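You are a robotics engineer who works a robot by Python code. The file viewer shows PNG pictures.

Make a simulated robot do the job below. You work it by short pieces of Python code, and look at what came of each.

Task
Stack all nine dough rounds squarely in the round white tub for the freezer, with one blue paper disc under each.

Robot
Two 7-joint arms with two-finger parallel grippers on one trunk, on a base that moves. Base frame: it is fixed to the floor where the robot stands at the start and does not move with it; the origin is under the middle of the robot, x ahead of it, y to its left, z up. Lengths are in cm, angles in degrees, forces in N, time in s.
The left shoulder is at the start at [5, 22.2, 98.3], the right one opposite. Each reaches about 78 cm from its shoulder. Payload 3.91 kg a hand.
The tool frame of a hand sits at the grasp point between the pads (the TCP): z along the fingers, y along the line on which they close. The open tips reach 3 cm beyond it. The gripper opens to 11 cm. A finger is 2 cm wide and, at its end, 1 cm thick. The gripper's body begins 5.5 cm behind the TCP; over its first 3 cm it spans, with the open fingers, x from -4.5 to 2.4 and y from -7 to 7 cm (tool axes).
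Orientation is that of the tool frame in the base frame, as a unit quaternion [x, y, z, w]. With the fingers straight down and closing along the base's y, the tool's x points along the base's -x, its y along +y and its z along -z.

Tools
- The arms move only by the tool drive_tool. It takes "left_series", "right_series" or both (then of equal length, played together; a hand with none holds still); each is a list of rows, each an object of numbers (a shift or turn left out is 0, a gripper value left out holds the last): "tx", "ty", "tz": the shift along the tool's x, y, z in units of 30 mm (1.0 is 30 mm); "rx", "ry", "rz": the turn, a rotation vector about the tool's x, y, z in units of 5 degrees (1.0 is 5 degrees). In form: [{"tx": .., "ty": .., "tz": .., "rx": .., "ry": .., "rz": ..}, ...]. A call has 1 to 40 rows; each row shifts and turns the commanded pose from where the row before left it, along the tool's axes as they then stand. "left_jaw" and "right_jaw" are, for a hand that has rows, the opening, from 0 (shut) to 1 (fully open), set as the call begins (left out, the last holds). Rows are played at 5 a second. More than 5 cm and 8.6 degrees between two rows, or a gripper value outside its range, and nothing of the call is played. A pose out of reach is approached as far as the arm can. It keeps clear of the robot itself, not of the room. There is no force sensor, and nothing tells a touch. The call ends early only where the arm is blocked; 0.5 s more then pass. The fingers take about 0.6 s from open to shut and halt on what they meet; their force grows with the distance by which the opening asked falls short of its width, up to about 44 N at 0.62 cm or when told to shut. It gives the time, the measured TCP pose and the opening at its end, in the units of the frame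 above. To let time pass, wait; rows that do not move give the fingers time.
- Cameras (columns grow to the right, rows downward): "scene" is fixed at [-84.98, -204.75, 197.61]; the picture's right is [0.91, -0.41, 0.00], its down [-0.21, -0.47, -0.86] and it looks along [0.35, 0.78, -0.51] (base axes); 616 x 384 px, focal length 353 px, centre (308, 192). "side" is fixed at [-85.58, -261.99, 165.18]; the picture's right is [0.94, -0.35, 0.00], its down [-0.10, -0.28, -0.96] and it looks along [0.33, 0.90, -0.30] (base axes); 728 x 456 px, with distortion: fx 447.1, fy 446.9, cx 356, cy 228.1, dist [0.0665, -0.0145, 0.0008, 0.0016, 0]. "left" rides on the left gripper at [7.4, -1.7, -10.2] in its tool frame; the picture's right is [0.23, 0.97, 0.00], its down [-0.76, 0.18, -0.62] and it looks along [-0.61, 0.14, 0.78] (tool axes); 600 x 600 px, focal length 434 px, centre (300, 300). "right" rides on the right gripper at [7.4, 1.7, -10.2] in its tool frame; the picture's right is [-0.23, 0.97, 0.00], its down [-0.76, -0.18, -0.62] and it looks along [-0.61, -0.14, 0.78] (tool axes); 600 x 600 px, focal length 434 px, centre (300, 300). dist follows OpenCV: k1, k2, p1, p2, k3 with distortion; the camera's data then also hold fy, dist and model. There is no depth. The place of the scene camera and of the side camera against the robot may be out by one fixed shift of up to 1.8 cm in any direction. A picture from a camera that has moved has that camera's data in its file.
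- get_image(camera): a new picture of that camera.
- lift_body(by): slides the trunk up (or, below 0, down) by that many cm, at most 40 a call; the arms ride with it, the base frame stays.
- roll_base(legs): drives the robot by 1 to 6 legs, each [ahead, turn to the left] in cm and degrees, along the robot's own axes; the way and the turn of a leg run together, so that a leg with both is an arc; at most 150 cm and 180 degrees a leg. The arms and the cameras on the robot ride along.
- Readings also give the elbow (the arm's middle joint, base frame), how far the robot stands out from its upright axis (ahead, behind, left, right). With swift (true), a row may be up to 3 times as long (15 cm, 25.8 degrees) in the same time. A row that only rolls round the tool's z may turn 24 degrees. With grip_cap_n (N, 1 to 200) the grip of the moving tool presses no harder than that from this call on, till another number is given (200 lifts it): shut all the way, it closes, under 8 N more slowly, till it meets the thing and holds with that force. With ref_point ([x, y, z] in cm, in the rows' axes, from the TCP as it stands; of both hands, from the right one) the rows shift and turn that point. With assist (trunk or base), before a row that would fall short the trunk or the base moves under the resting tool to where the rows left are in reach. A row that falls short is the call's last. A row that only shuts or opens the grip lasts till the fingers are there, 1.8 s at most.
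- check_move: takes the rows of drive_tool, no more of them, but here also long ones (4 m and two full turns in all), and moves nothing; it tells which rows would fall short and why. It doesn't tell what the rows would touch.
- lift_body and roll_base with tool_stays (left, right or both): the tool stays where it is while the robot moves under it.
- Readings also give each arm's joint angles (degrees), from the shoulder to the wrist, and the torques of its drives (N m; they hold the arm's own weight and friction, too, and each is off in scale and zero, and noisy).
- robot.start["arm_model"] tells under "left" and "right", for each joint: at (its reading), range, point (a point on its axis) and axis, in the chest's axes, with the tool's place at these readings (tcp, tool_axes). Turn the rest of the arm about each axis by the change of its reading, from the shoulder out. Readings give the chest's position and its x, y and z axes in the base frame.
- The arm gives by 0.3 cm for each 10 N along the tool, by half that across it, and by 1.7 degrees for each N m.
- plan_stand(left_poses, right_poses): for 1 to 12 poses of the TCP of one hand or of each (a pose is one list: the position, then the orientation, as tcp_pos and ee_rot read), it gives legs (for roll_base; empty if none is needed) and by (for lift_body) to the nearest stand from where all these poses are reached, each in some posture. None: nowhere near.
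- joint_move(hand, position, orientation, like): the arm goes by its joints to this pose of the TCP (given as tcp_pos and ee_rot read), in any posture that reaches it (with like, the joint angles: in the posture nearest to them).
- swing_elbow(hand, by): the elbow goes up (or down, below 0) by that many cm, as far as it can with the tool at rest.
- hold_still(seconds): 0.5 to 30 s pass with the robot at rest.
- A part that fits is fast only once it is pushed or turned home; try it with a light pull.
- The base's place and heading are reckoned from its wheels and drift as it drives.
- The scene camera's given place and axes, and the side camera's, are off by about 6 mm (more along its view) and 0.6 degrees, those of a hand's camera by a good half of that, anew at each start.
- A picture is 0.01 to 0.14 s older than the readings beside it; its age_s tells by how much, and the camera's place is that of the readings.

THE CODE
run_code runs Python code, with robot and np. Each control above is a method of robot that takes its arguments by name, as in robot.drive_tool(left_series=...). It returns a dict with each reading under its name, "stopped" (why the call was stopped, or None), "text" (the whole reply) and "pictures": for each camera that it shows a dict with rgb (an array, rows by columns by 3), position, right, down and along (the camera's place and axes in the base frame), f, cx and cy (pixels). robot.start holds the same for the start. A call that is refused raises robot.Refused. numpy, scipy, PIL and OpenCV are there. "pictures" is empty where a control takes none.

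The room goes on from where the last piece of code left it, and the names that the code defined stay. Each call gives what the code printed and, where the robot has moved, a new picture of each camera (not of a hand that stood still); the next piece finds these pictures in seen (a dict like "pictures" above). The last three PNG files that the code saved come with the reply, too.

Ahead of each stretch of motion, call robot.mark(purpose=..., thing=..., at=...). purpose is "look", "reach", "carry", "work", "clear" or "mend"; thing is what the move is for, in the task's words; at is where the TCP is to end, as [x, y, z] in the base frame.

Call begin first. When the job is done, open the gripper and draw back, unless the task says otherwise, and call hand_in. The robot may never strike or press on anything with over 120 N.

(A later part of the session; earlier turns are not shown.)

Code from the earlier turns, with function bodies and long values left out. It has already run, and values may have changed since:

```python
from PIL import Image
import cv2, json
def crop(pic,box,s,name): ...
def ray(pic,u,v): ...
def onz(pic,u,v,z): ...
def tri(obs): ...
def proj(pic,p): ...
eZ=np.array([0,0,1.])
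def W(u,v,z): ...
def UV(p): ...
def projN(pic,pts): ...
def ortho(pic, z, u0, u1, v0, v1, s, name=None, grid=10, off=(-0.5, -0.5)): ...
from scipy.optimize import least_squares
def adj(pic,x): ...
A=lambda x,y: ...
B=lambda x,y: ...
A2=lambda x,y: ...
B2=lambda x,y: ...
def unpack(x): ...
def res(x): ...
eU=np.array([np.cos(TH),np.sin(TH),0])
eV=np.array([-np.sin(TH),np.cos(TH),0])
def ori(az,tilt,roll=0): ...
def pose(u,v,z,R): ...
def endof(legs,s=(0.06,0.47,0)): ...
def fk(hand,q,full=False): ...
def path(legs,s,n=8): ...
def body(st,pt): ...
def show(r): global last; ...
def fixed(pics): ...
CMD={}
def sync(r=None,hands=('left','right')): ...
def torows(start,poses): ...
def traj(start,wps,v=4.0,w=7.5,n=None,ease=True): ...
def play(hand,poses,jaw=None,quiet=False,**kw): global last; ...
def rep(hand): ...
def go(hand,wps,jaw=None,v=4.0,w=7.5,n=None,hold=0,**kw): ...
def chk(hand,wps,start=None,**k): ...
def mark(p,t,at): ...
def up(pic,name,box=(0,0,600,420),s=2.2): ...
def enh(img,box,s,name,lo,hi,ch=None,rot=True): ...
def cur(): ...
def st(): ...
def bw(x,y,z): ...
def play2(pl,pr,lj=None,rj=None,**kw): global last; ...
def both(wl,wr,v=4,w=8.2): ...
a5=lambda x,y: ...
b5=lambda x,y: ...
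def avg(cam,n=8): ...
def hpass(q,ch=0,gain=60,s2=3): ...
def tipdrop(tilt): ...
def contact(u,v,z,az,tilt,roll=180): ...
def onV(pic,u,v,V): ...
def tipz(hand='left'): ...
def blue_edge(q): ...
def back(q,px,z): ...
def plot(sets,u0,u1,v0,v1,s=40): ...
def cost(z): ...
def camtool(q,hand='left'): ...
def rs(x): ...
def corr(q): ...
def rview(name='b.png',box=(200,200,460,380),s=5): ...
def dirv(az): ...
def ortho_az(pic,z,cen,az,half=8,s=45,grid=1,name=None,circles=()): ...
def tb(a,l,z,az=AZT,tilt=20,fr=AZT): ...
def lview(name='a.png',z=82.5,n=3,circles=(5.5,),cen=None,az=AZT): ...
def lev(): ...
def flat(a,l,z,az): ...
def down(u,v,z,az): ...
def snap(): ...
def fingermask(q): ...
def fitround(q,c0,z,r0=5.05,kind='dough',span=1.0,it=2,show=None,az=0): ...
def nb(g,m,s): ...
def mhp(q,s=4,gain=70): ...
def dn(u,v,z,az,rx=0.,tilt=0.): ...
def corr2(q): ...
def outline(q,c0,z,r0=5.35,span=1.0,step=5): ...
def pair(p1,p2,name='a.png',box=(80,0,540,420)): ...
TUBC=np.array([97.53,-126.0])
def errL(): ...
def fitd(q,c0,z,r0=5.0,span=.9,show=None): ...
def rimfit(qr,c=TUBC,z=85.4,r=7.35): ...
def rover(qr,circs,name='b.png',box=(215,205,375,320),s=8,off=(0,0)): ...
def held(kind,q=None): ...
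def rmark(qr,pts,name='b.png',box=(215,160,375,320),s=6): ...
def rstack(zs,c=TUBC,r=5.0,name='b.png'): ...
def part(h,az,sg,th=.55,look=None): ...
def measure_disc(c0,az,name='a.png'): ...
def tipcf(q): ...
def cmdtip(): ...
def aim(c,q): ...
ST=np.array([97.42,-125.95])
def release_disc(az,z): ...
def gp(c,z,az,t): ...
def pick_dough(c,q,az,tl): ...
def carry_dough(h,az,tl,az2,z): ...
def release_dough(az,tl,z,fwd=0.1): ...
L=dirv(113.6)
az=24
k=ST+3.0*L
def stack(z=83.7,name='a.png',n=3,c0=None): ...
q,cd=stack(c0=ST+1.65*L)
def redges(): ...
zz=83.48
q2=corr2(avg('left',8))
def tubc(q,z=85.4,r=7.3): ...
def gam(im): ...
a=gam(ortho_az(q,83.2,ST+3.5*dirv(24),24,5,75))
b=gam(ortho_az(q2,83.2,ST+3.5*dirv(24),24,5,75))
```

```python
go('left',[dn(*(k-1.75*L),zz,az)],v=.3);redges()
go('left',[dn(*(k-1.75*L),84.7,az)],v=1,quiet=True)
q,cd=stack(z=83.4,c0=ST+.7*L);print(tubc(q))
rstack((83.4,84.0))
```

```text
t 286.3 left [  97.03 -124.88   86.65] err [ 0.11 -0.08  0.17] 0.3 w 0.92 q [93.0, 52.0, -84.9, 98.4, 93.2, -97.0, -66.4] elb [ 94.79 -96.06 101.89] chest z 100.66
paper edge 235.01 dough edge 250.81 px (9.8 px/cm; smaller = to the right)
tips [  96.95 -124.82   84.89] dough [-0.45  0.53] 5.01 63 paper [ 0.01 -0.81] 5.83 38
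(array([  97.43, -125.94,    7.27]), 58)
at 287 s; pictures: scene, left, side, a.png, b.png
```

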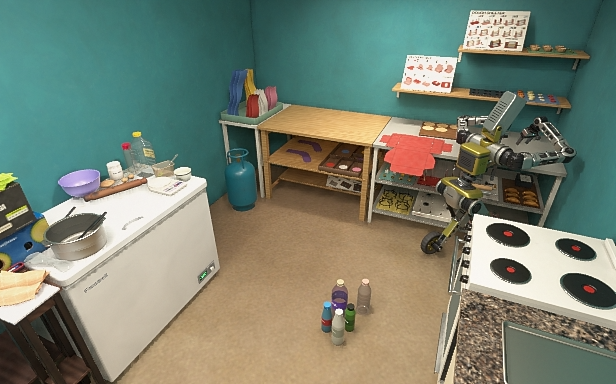

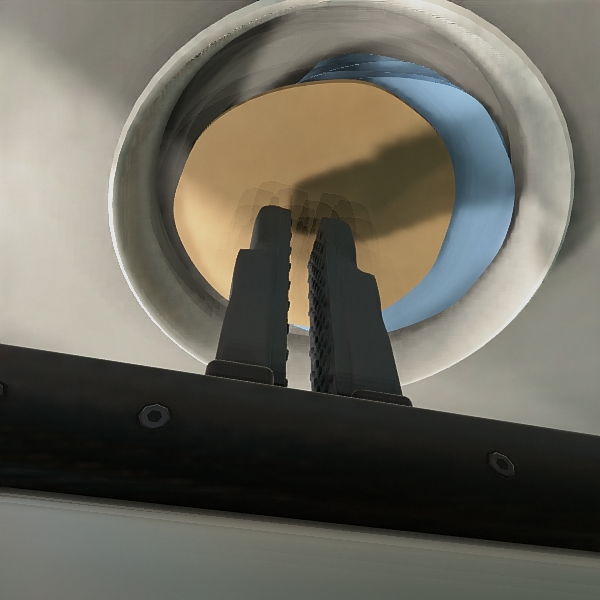

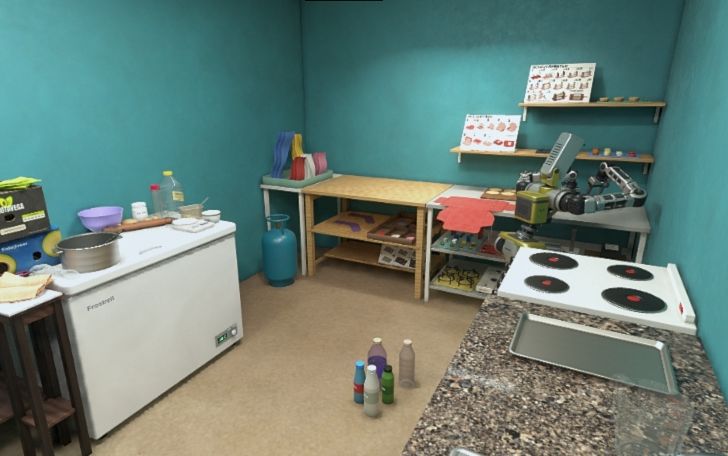

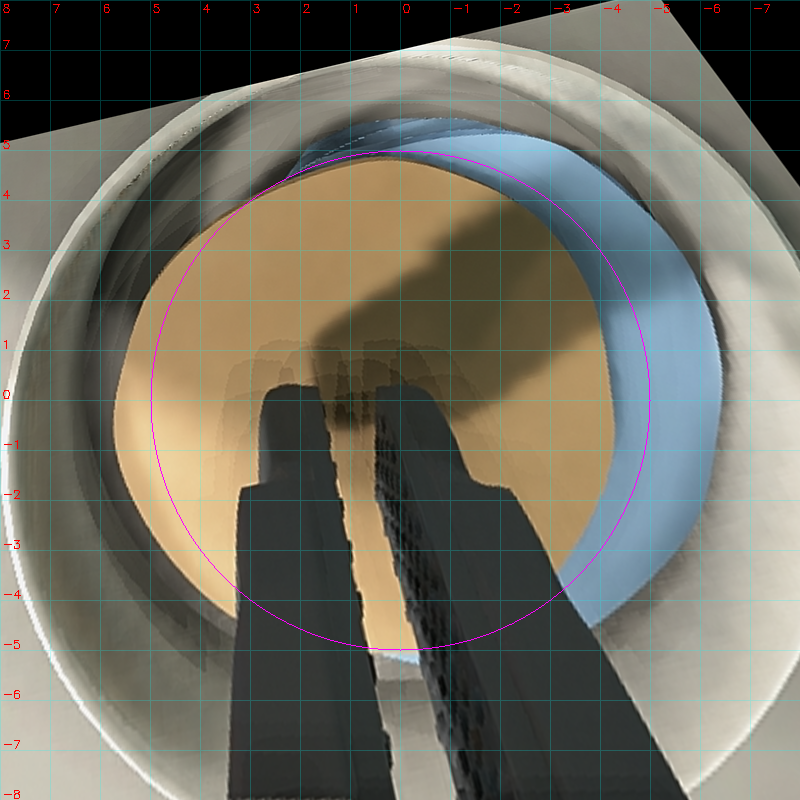

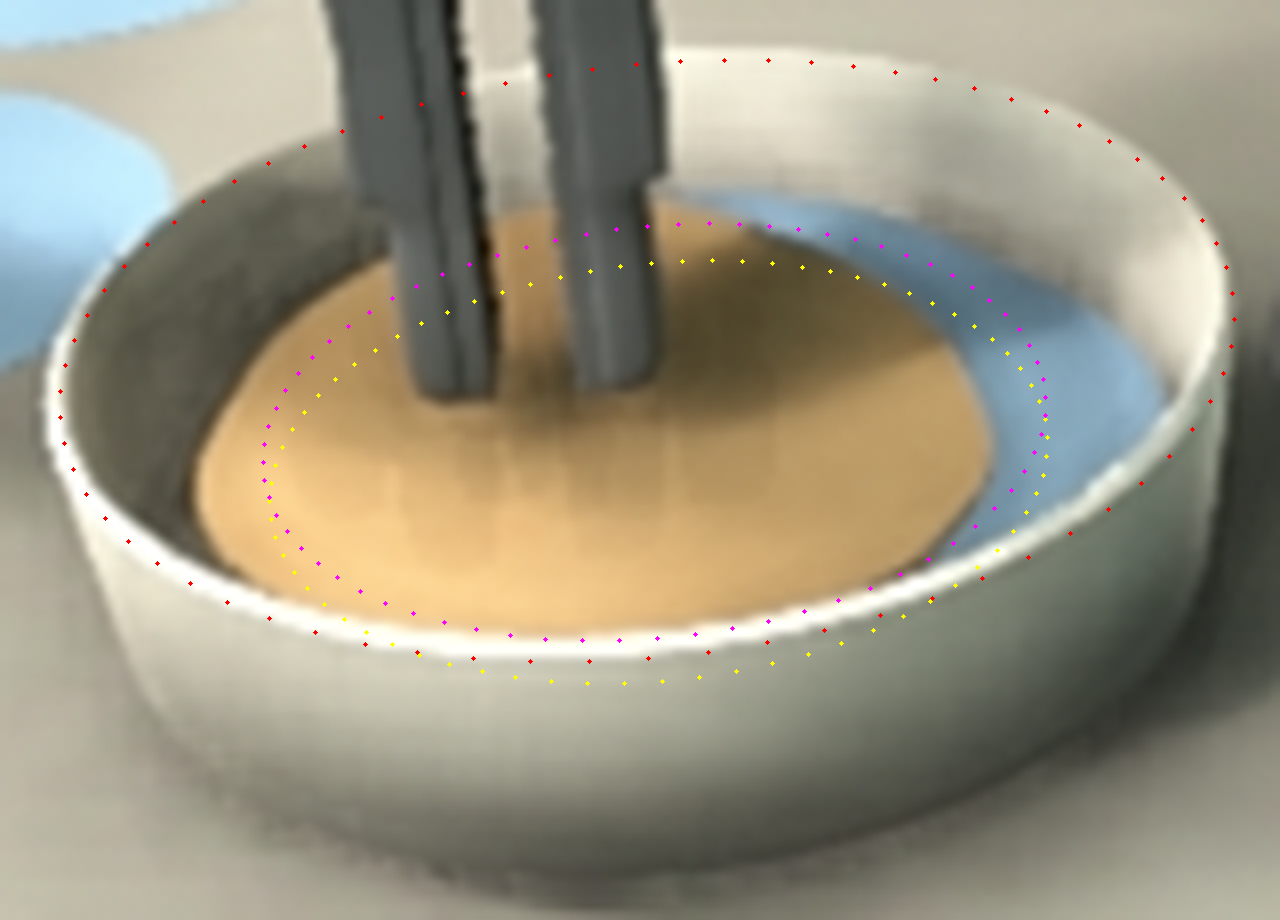

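```python
A=dirv(24);L=dirv(114)
s0=aim(ST+0.36*L-0.2*A,q)
mark('mend','dough round',dn(*s0,83.05,24)[0])
go('left',[dn(*s0,84.6,24),dn(*s0,83.8,24)],jaw=1.0,v=.6)
q,cd=stack(z=83.6,c0=ST+.7*L)
```

```text
t 288.4 left [  97.07 -125.67   86.89] err [0.01 0.01 0.09] 0.3 w 10.94 q [93.0, 50.3, -84.4, 96.6, 93.1, -97.4, -66.5] elb [ 94.9  -97.44 101.78] chest z 100.66
tips [  96.91 -125.73   83.96] dough [-0.5   0.74] 4.94 87 paper [ 0.18 -0.57] 5.63 51
at 288 s; pictures: scene, left, side, a.png
```

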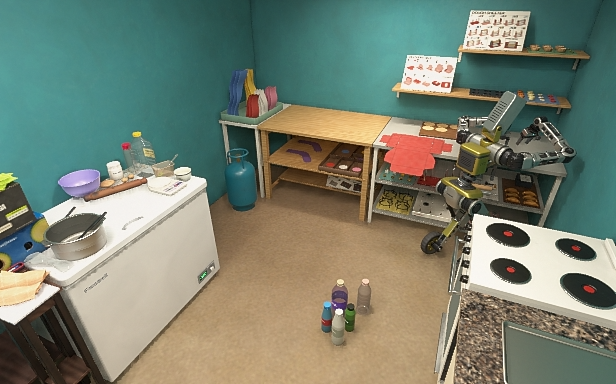

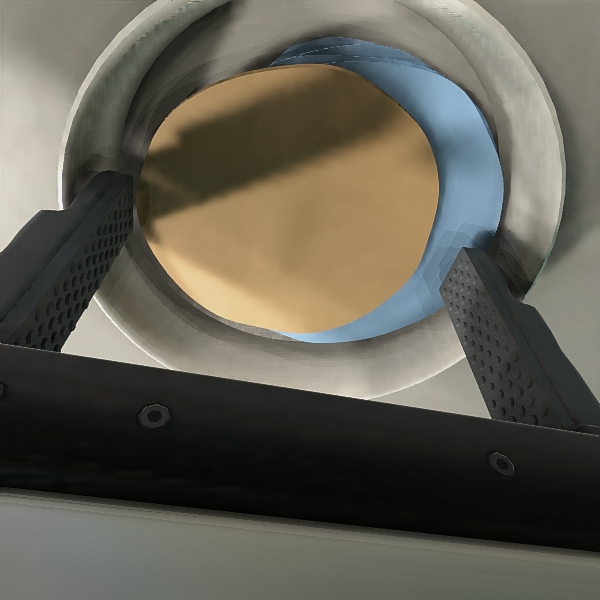

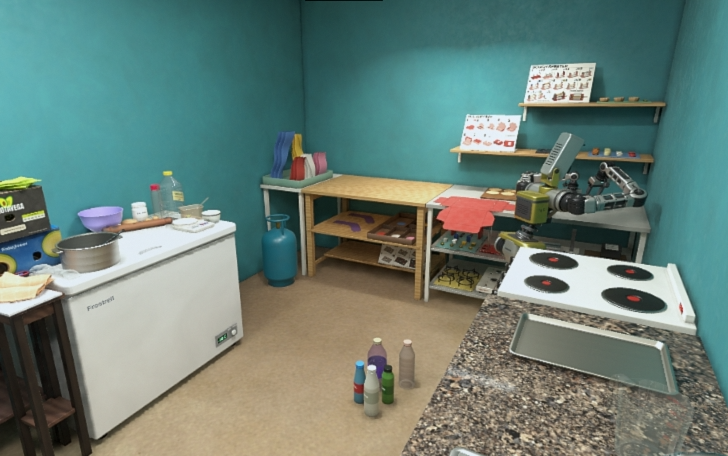

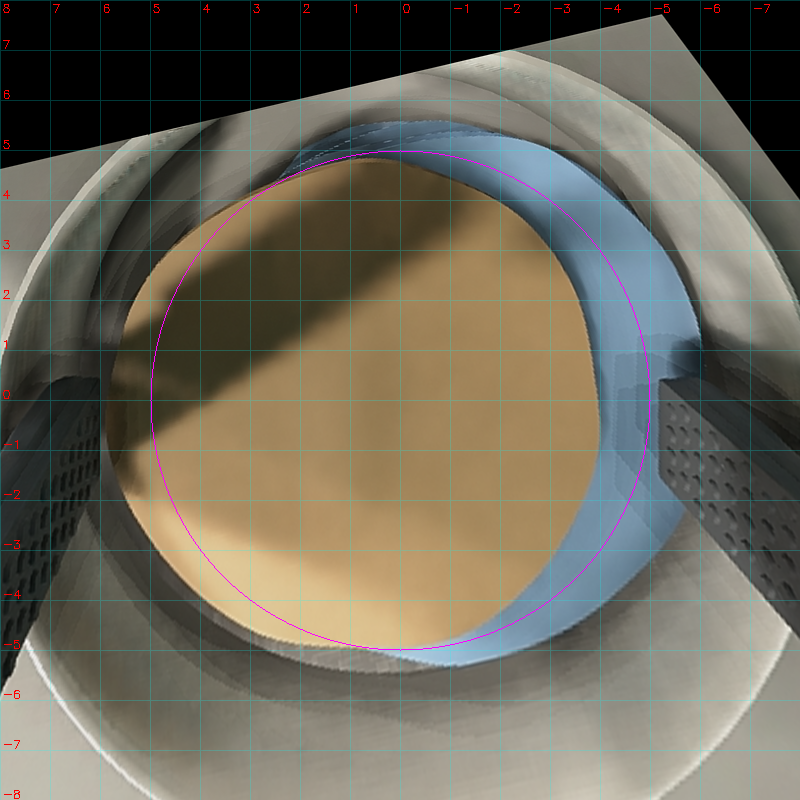

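```python
go('left',[dn(*s0,83.05,24)],v=.4,quiet=True)
q,cd=stack(z=83.4,c0=ST+.7*L,name='c.png')
go('left',[dn(*s0,83.05,24)],jaw=0.915,hold=1)
q,cd=stack(z=83.4,c0=ST+.4*L);print(tubc(q))
rstack((83.4,84.0))
```

```text
tips [  97.04 -125.85   83.35] dough [-0.45  0.59] 4.98 90 paper [ 0.2  -0.69] 5.69 52
t 289.8 left [  97.02 -125.65   86.17] err [-0.04  0.03  0.12] 0.2 w 10.04 q [92.2, 50.4, -84.7, 96.8, 92.4, -96.6, -66.4] elb [ 94.99 -97.22 101.61] chest z 100.66
tips [  97.01 -125.71   83.19] dough [-0.41  0.64] 4.94 81 paper [ 0.23 -0.51] 5.67 60
(array([  97.39, -125.68,    7.23]), 14)
at 290 s; pictures: scene, left, side, c.png, a.png, b.png
```

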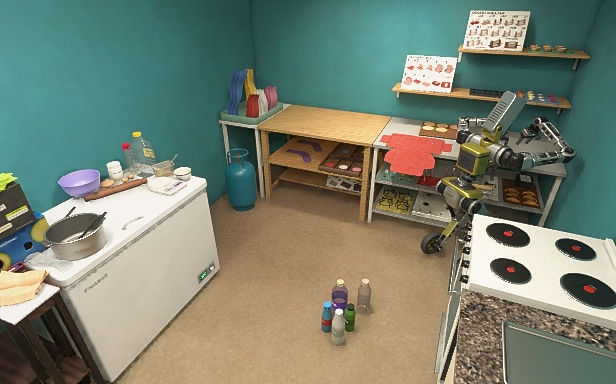

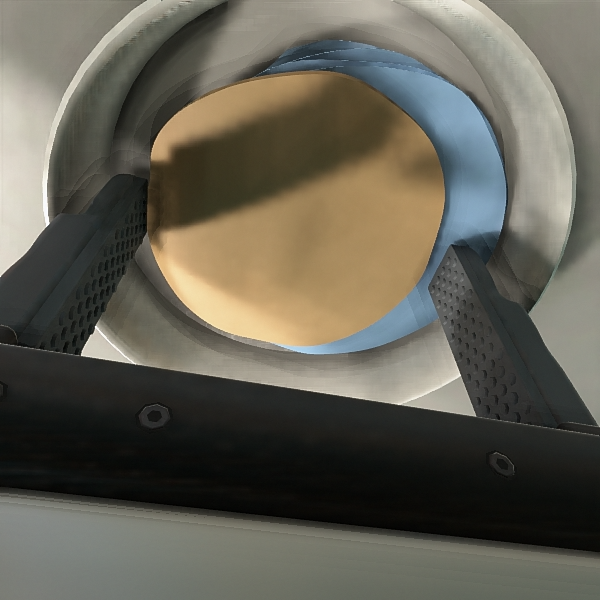

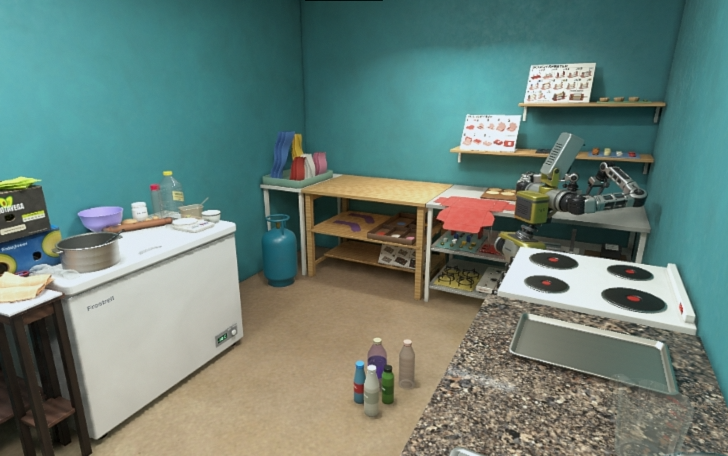

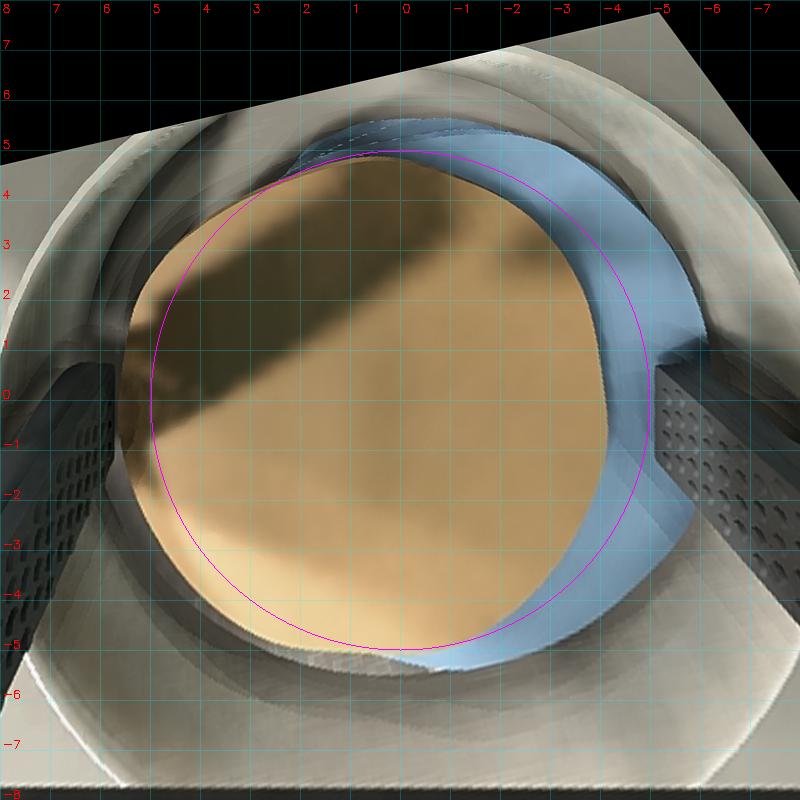

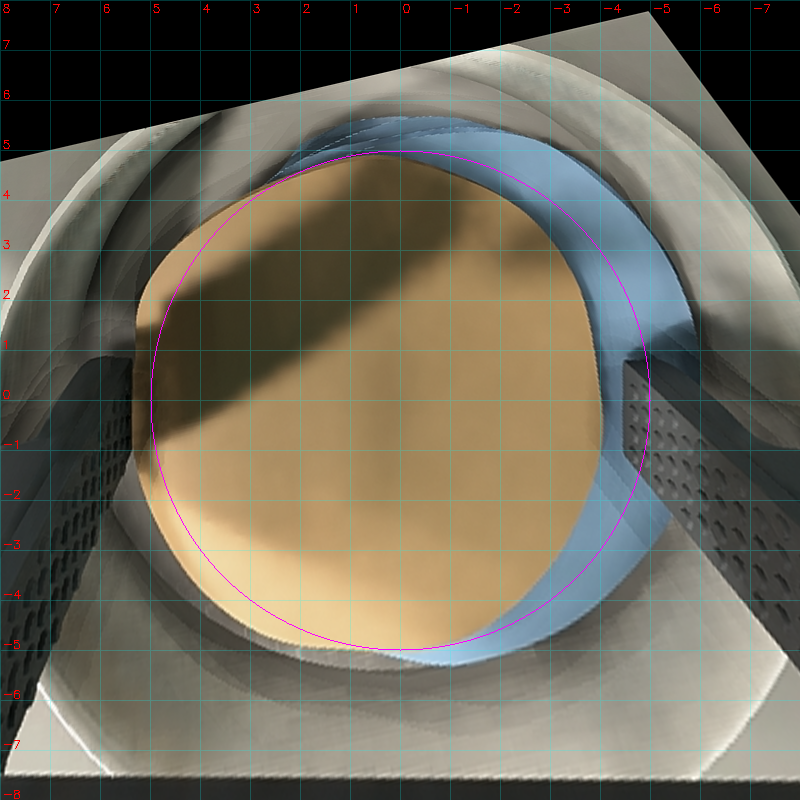

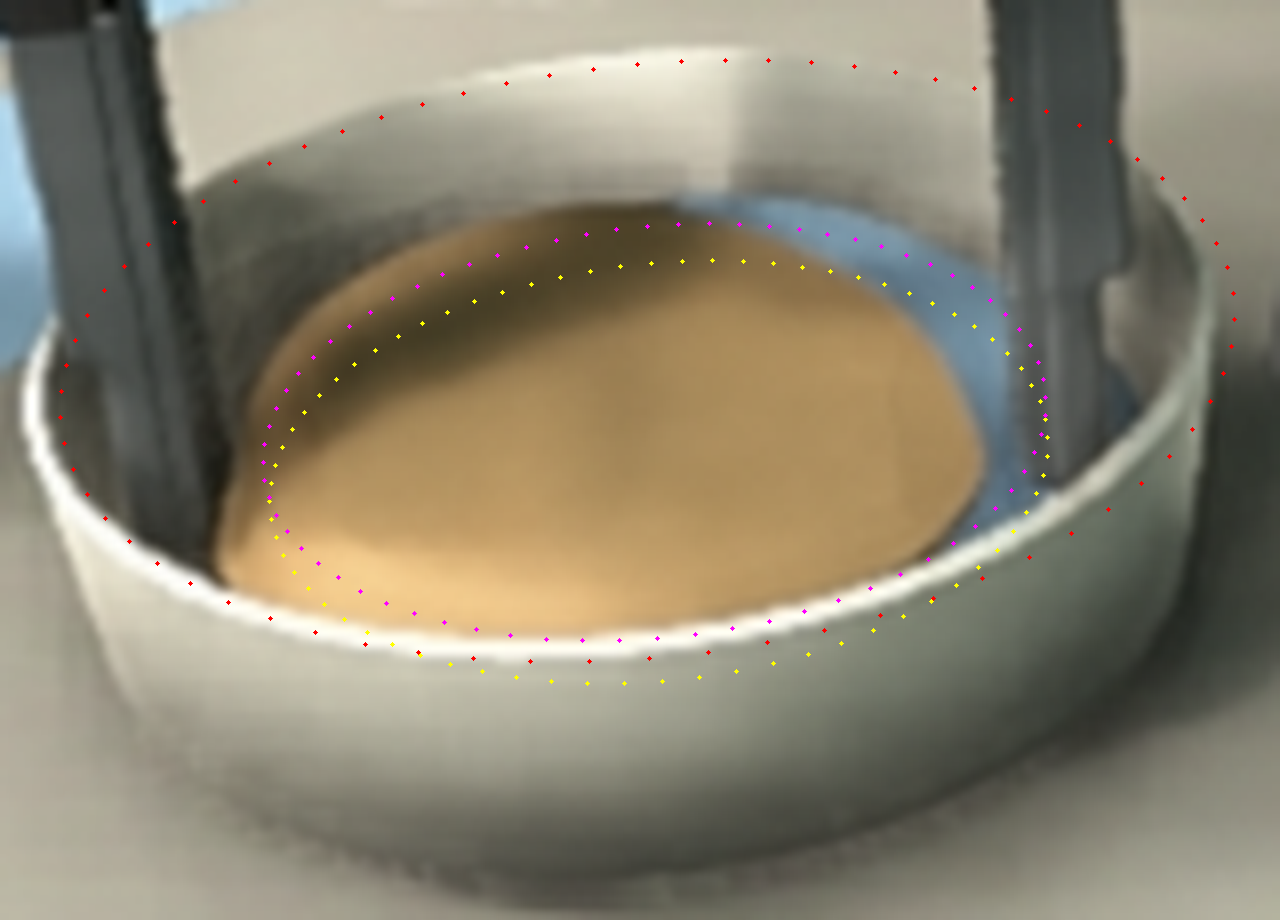

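```python
def two(lR,w,zR,zL,a=-0.2,q=None):
    """right pad at lR (from ST along L), opening w, tip heights"""
    rx=np.degrees(np.arctan2(zL-zR,w+1.0))
    c=ST+(lR+w/2)*L+a*A
    return dn(*(c+OFS),(zR+zL)/2,24,rx)
OFS=aim(ST,q)-ST;print(OFS)
mark('mend','dough round',two(-5.15,7.15,82.85,83.5)[0])
go('left',[dn(*s0,84.6,24)],jaw=0.96,v=1,quiet=True)
go('left',[two(-5.15,7.15,83.9,84.55),two(-5.15,7.15,83.3,83.95),two(-5.15,7.15,82.85,83.5)],jaw=0.65,n=5);print(lev())
q,cd=stack(z=83.5,c0=ST+.7*L,name='c.png')
go('left',[CMD['left']],jaw=0.595,hold=1)
q,cd=stack(z=83.5,c0=ST+.4*L);print(tubc(q))
rstack((83.4,84.0))
```

```text
[0.05 0.03]
t 291.9 left [  98.07 -127.78   86.46] err [ 0.05 -0.12  0.29] 0.4 w 7.16 q [92.5, 43.7, -85.0, 86.8, 93.3, -100.7, -69.4] elb [  94.84 -100.75  101.69] chest z 100.67
-4.32
tips [  97.89 -127.5    83.47] dough [-0.48  0.66] 4.97 76 paper [ 0.2  -0.58] 5.62 44
t 292.6 left [  98.08 -127.84   86.43] err [ 0.06 -0.17  0.26] 0.3 w 6.55 q [92.5, 43.4, -85.1, 86.5, 93.2, -100.8, -69.5] elb [  94.9  -100.77  101.77] chest z 100.67
tips [  97.72 -127.56   83.55] dough [-0.75  0.73] 5.02 77 paper [-0.04 -0.47] 5.64 52
(array([  97.08, -125.73,    7.36]), 20)
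at 293 s; pictures: scene, left, side, c.png, a.png, b.png
```

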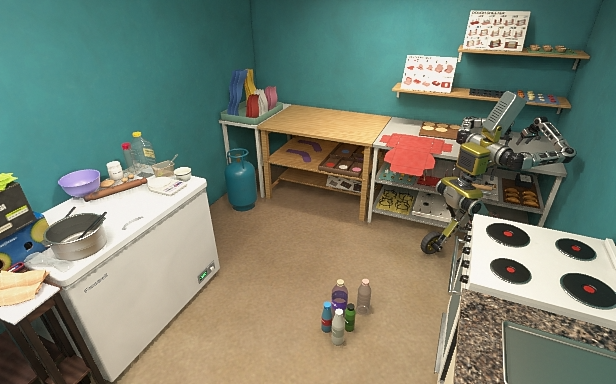

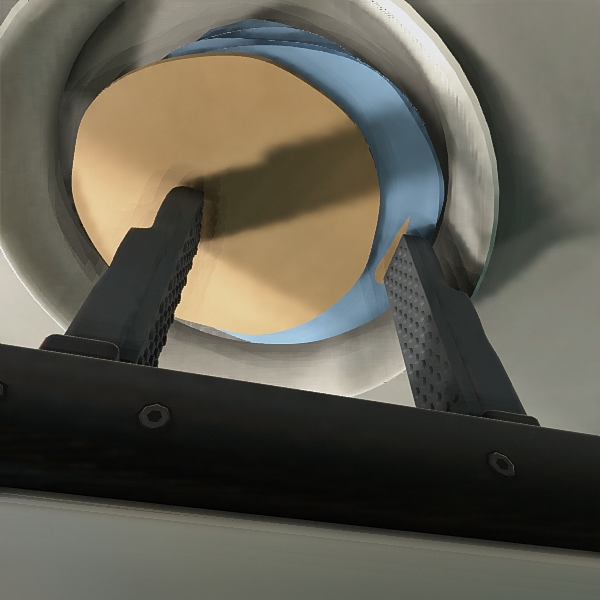

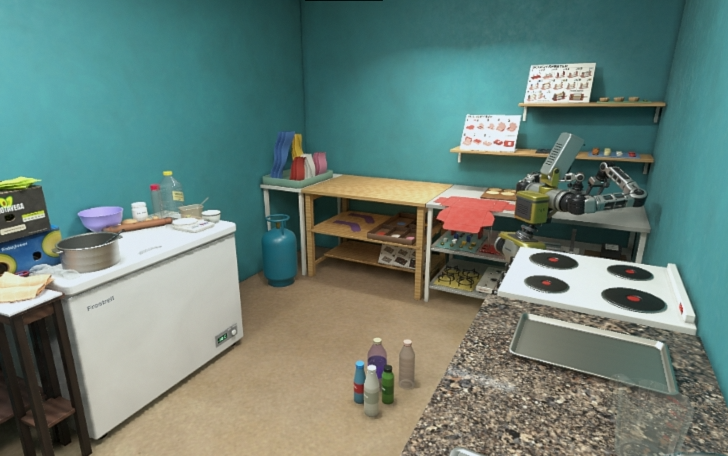

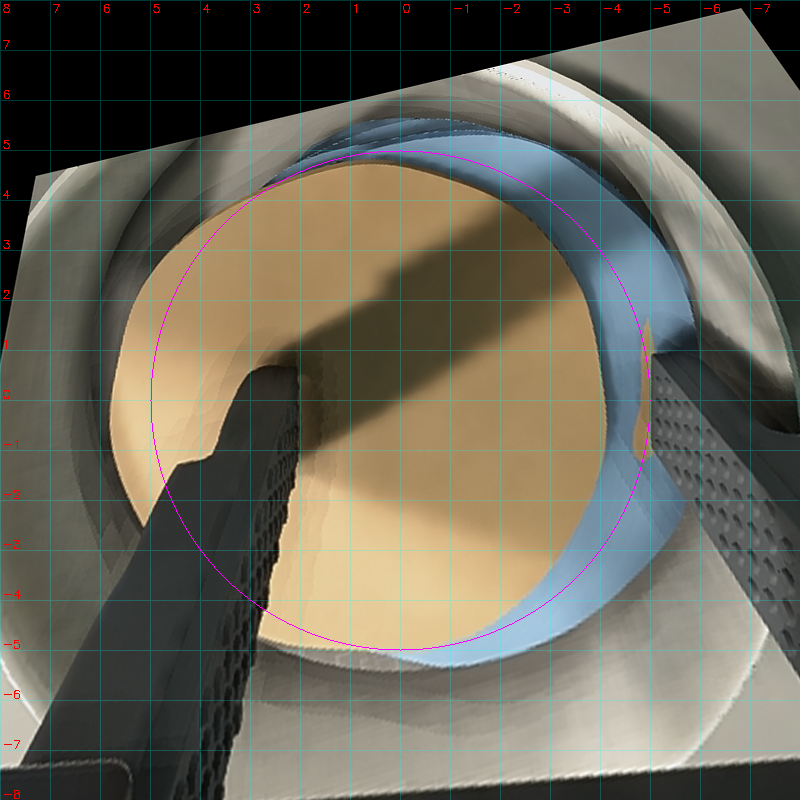

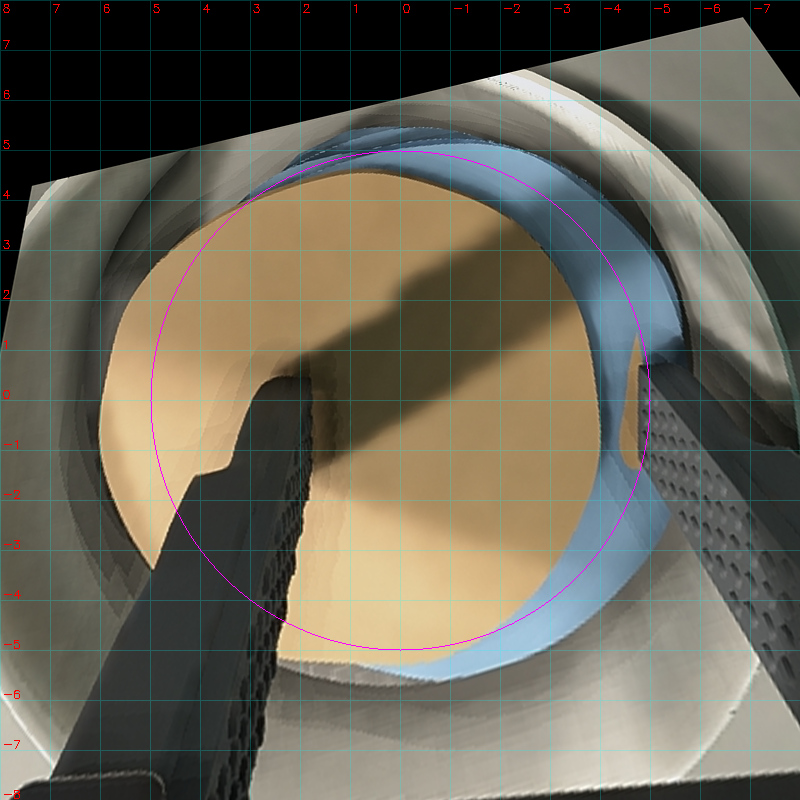

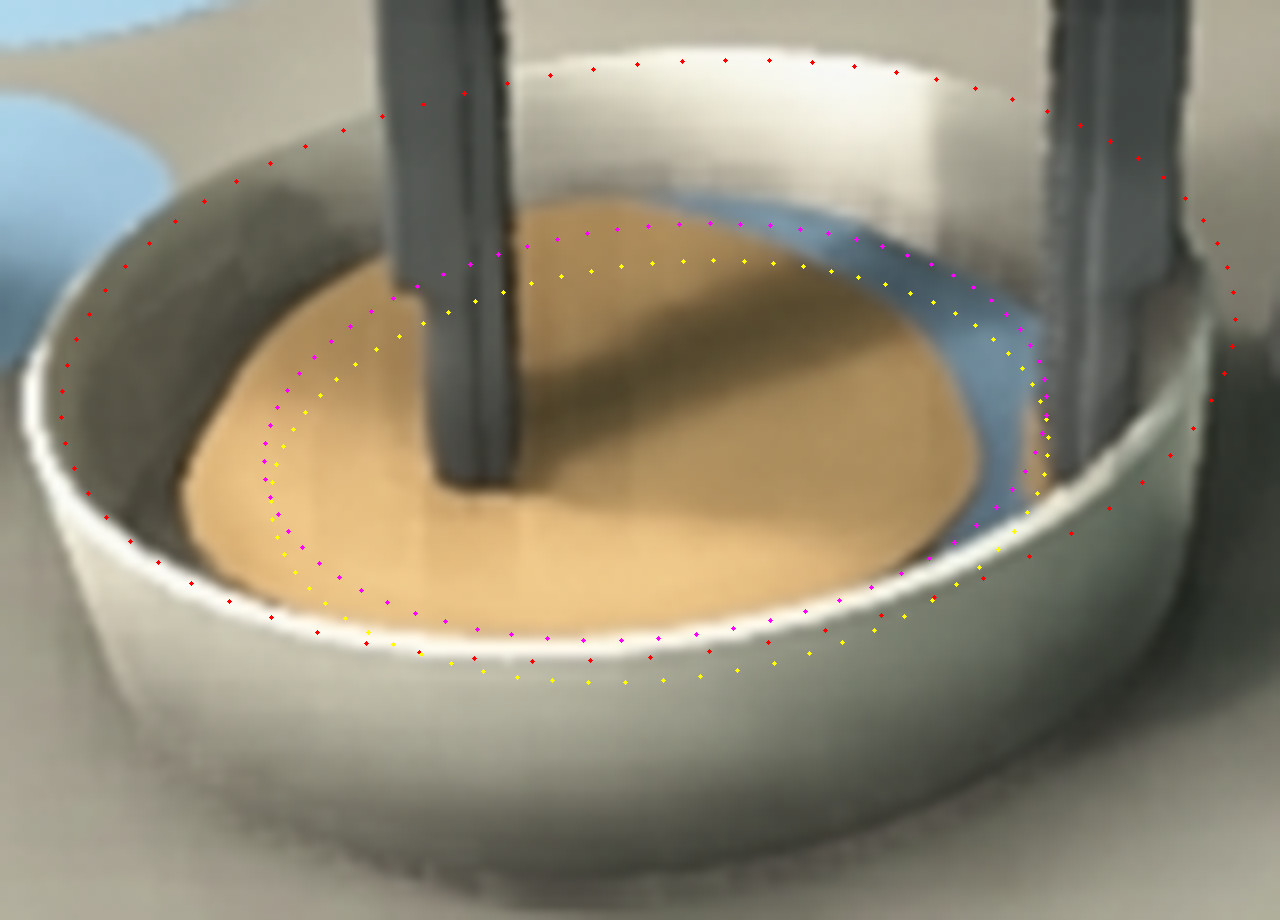

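```python
p,R=CMD['left']
go('left',[(p+np.array([0,0,1.5]),R)],v=.6)
q,cd=stack(z=83.6,c0=ST+.7*L);print(tubc(q))
rstack((83.4,84.0))
```

```text
t 293.9 left [  98.12 -127.72   87.9 ] err [ 0.1  -0.06  0.23] 0.4 w 6.54 q [93.8, 43.1, -84.3, 86.0, 94.2, -102.8, -69.5] elb [  94.86 -100.47  102.32] chest z 100.66
tips [  97.68 -127.4    84.9 ] dough [-0.66  0.83] 4.99 77 paper [ 0.07 -0.41] 5.58 51
(array([  97.11, -125.64,    7.32]), 37)
at 294 s; pictures: scene, left, side, a.png, b.png
```

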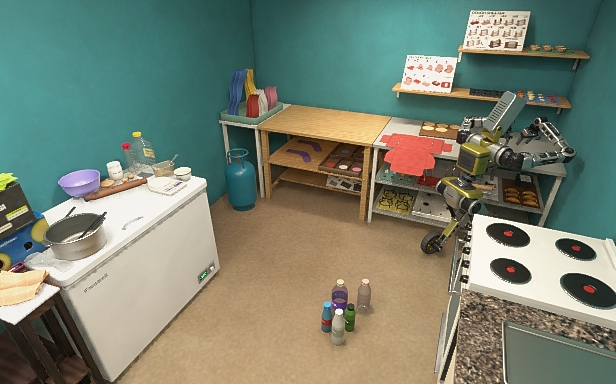

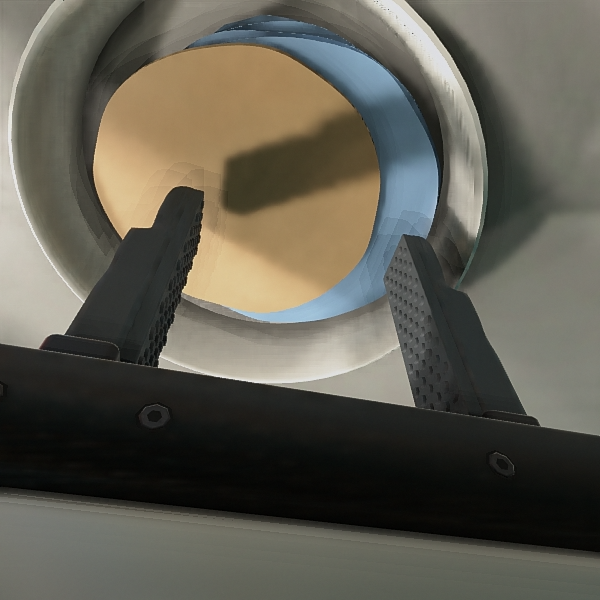

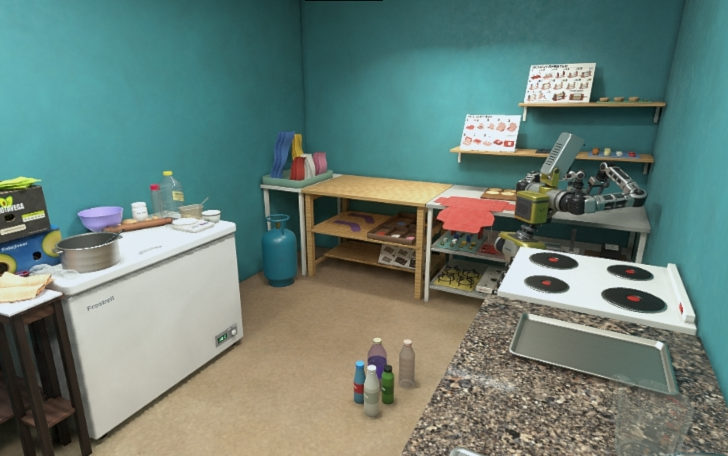

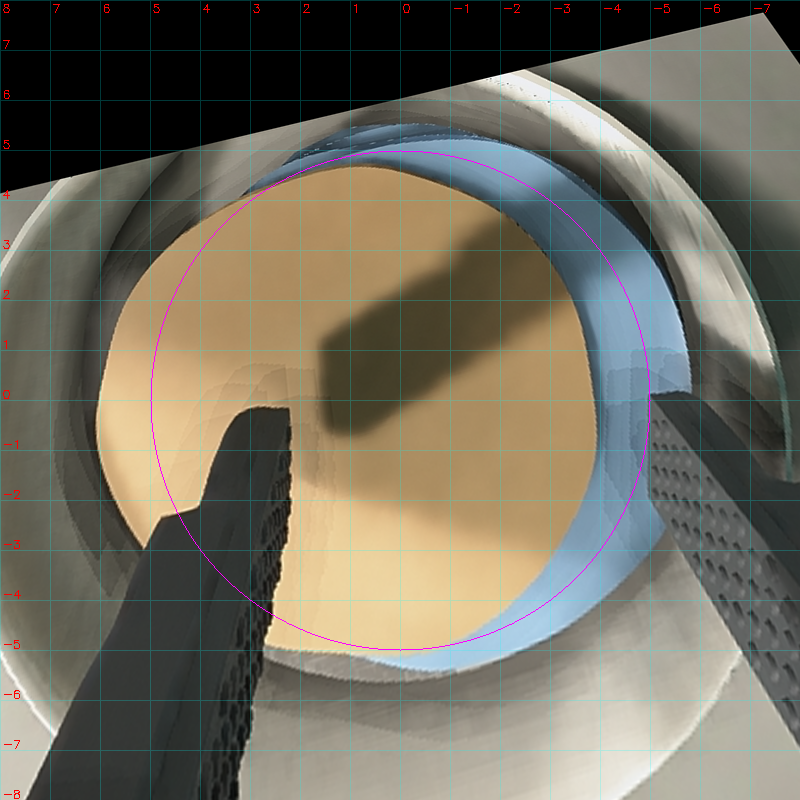

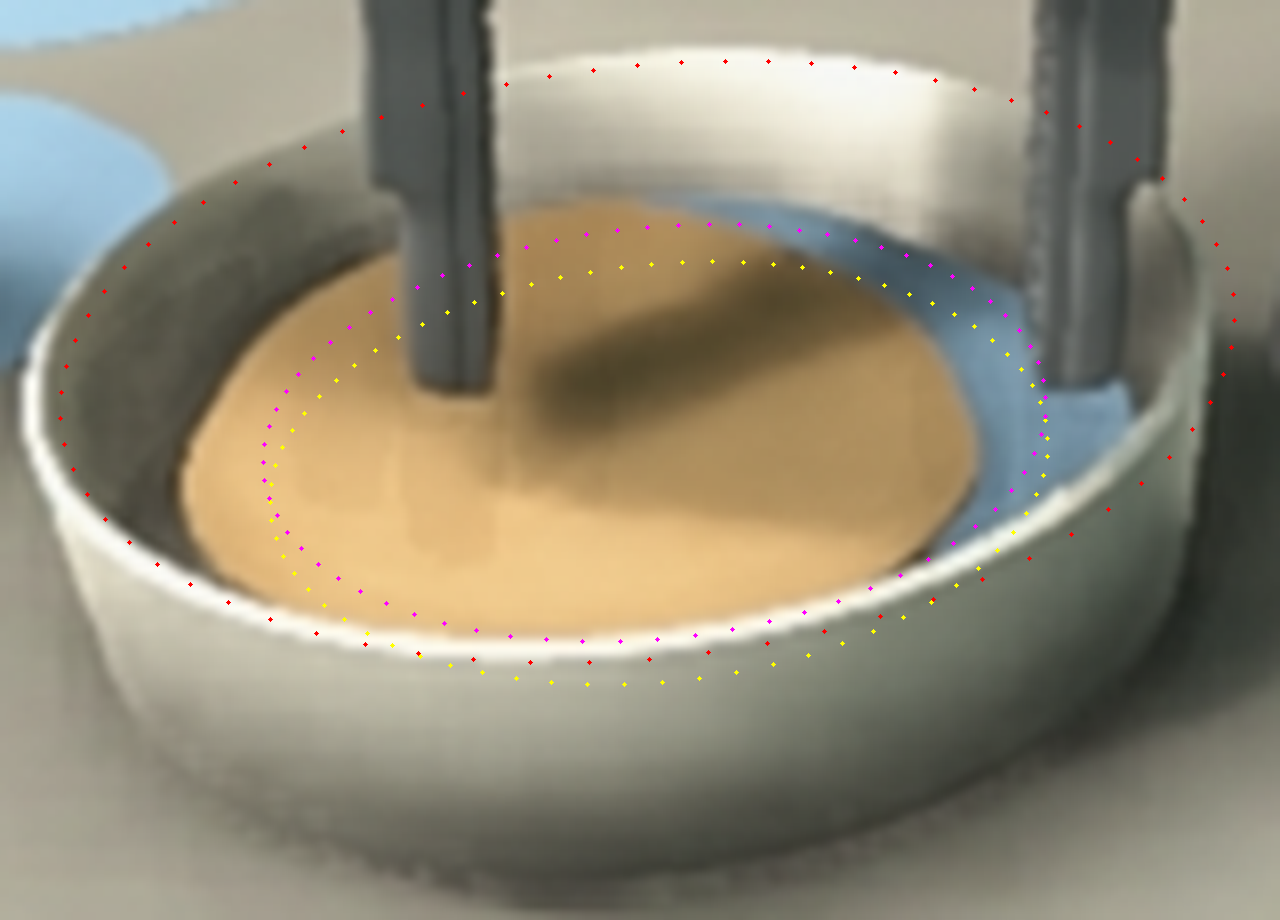

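```python
OFS=aim(ST,q)-ST;print(OFS)
go('left',[two(-5.22,6.55,83.7,84.05,-.3),two(-5.22,6.55,82.9,83.22,-.3)],v=.6);print(lev())
q,cd=stack(z=83.5,c0=ST+.9*L,name='c.png');redges()
go('left',[CMD['left']],jaw=0.54,hold=1)
q,cd=stack(z=83.5,c0=ST+.6*L);redges()
rstack((83.4,84.0))
```

```text
[ 0.25 -0.04]
t 294.9 left [  98.29 -128.06   86.24] err [ 0.05 -0.05  0.18] 0.4 w 6.54 q [93.6, 43.9, -86.5, 87.1, 93.6, -98.6, -69.5] elb [  95.   -100.35  102.27] chest z 100.57
-2.67
tips [  98.07 -127.92   83.29] dough [-0.47  0.75] 4.92 77 paper [ 0.23 -0.41] 5.55 54
paper edge 239.72 dough edge 252.35 px (9.8 px/cm; smaller = to the right)
t 295.7 left [  98.28 -128.08   86.22] err [ 0.05 -0.07  0.16] 0.4 w 5.96 q [93.6, 43.8, -86.5, 87.1, 93.5, -98.6, -69.4] elb [  95.   -100.92  102.11] chest z 100.57
tips [  98.06 -127.94   83.27] dough [-0.44  0.48] 4.97 73 paper [ 0.2  -0.49] 5.56 52
paper edge 245.72 dough edge 250.77 px (9.8 px/cm; smaller = to the right)
at 296 s; pictures: scene, left, side, c.png, a.png, b.png
```

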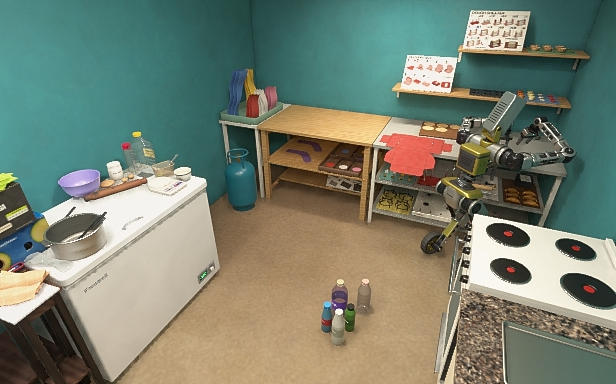

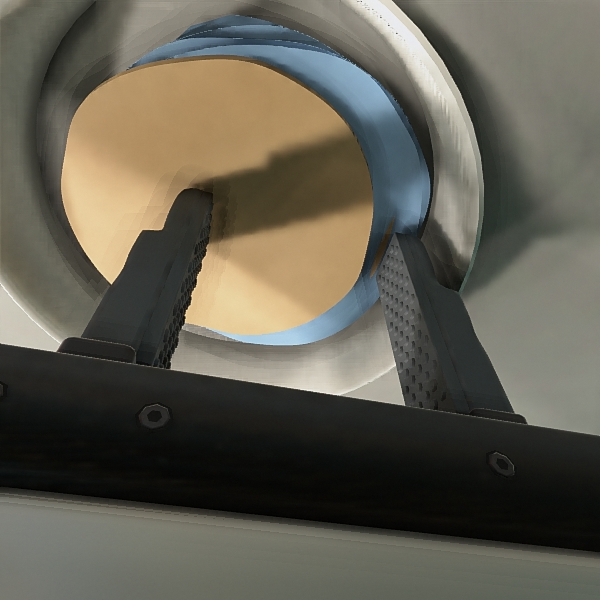

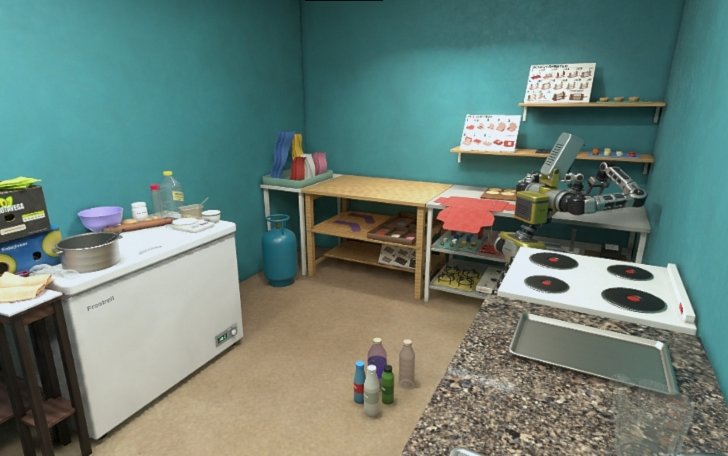

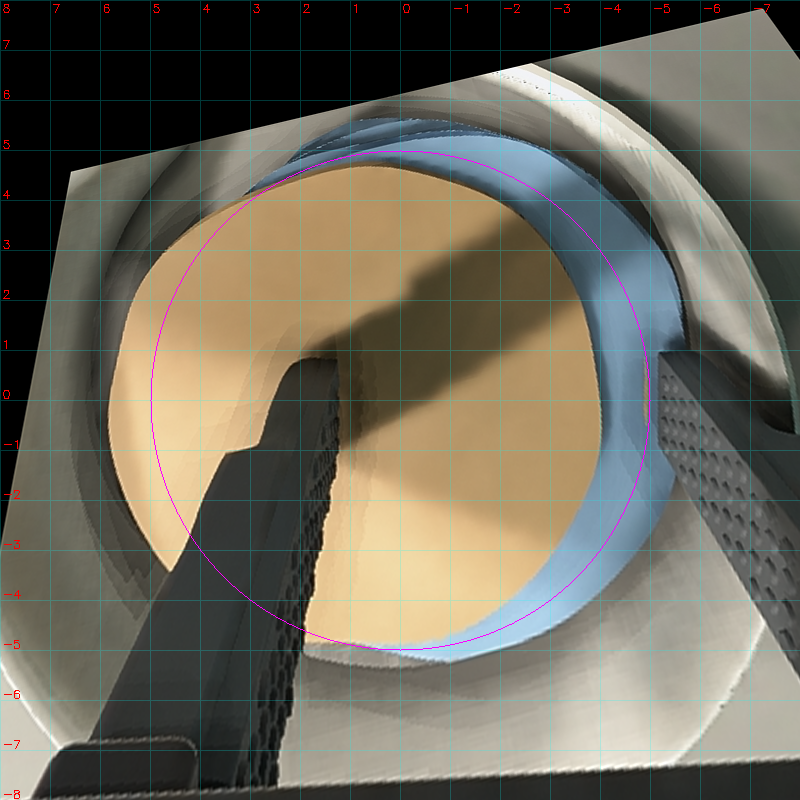

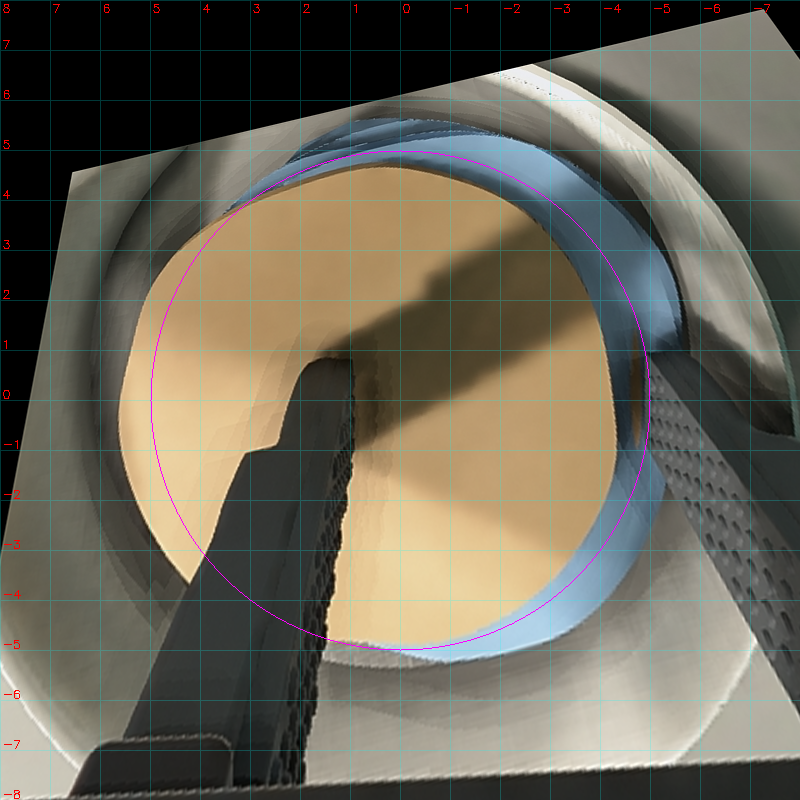

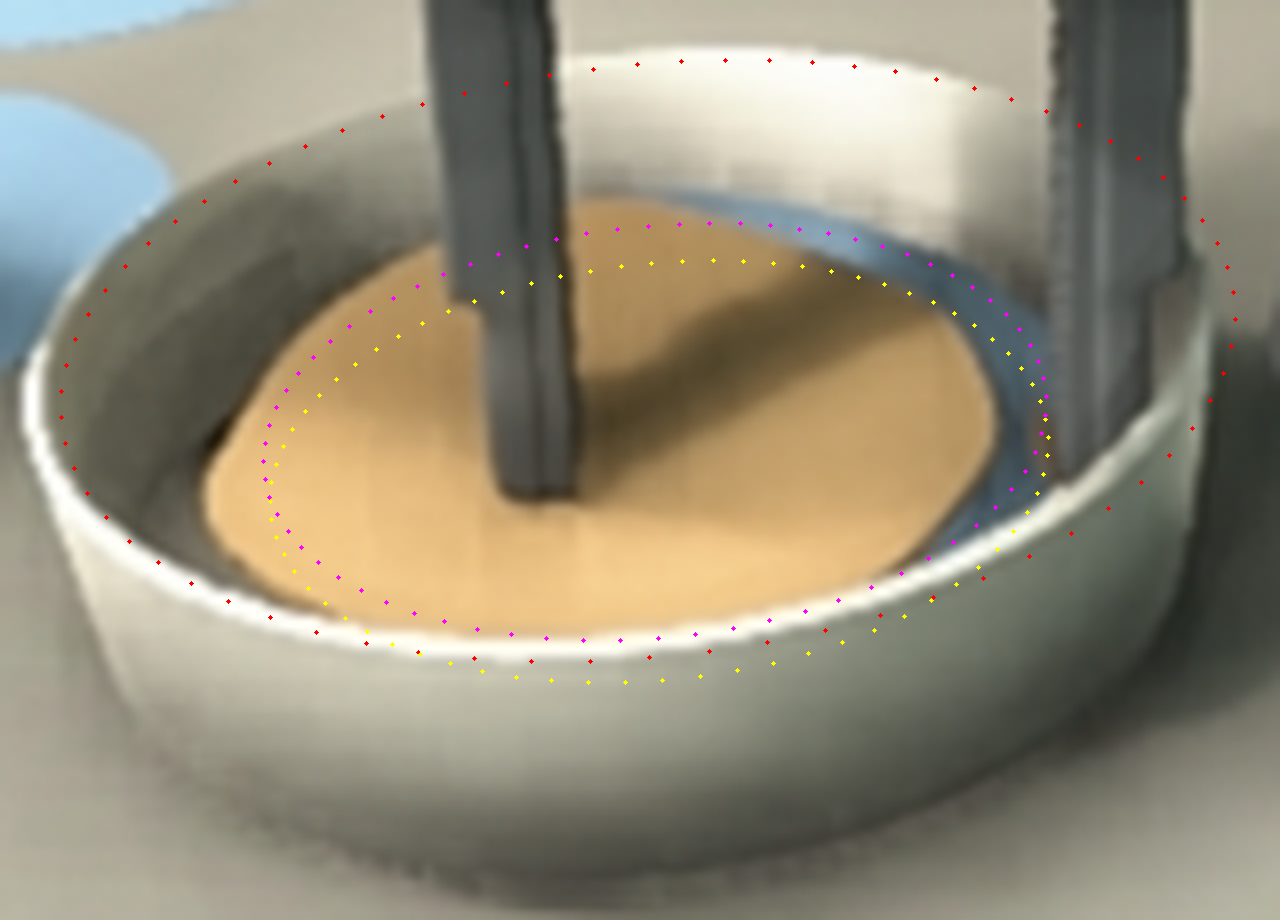

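```python
p,R=CMD['left']
go('left',[(p+np.array([0,0,1.1]),R)],v=.6)
q,cd=stack(z=83.6,c0=ST+.5*L);print(tubc(q));redges()
rstack((83.4,84.0))
```

```text
t 296.5 left [  98.29 -128.17   87.2 ] err [ 0.05 -0.16  0.04] 0.4 w 5.95 q [94.4, 43.6, -85.9, 86.5, 94.0, -99.7, -69.6] elb [  94.84 -100.44  102.46] chest z 100.57
tips [  98.14 -128.05   84.23] dough [-0.35  0.52] 4.95 77 paper [ 0.31 -0.5 ] 5.54 53
(array([  97.37, -125.71,    7.27]), 25)
paper edge 237.83 dough edge 250.05 px (9.8 px/cm; smaller = to the right)
at 297 s; pictures: scene, left, side, a.png, b.png
```

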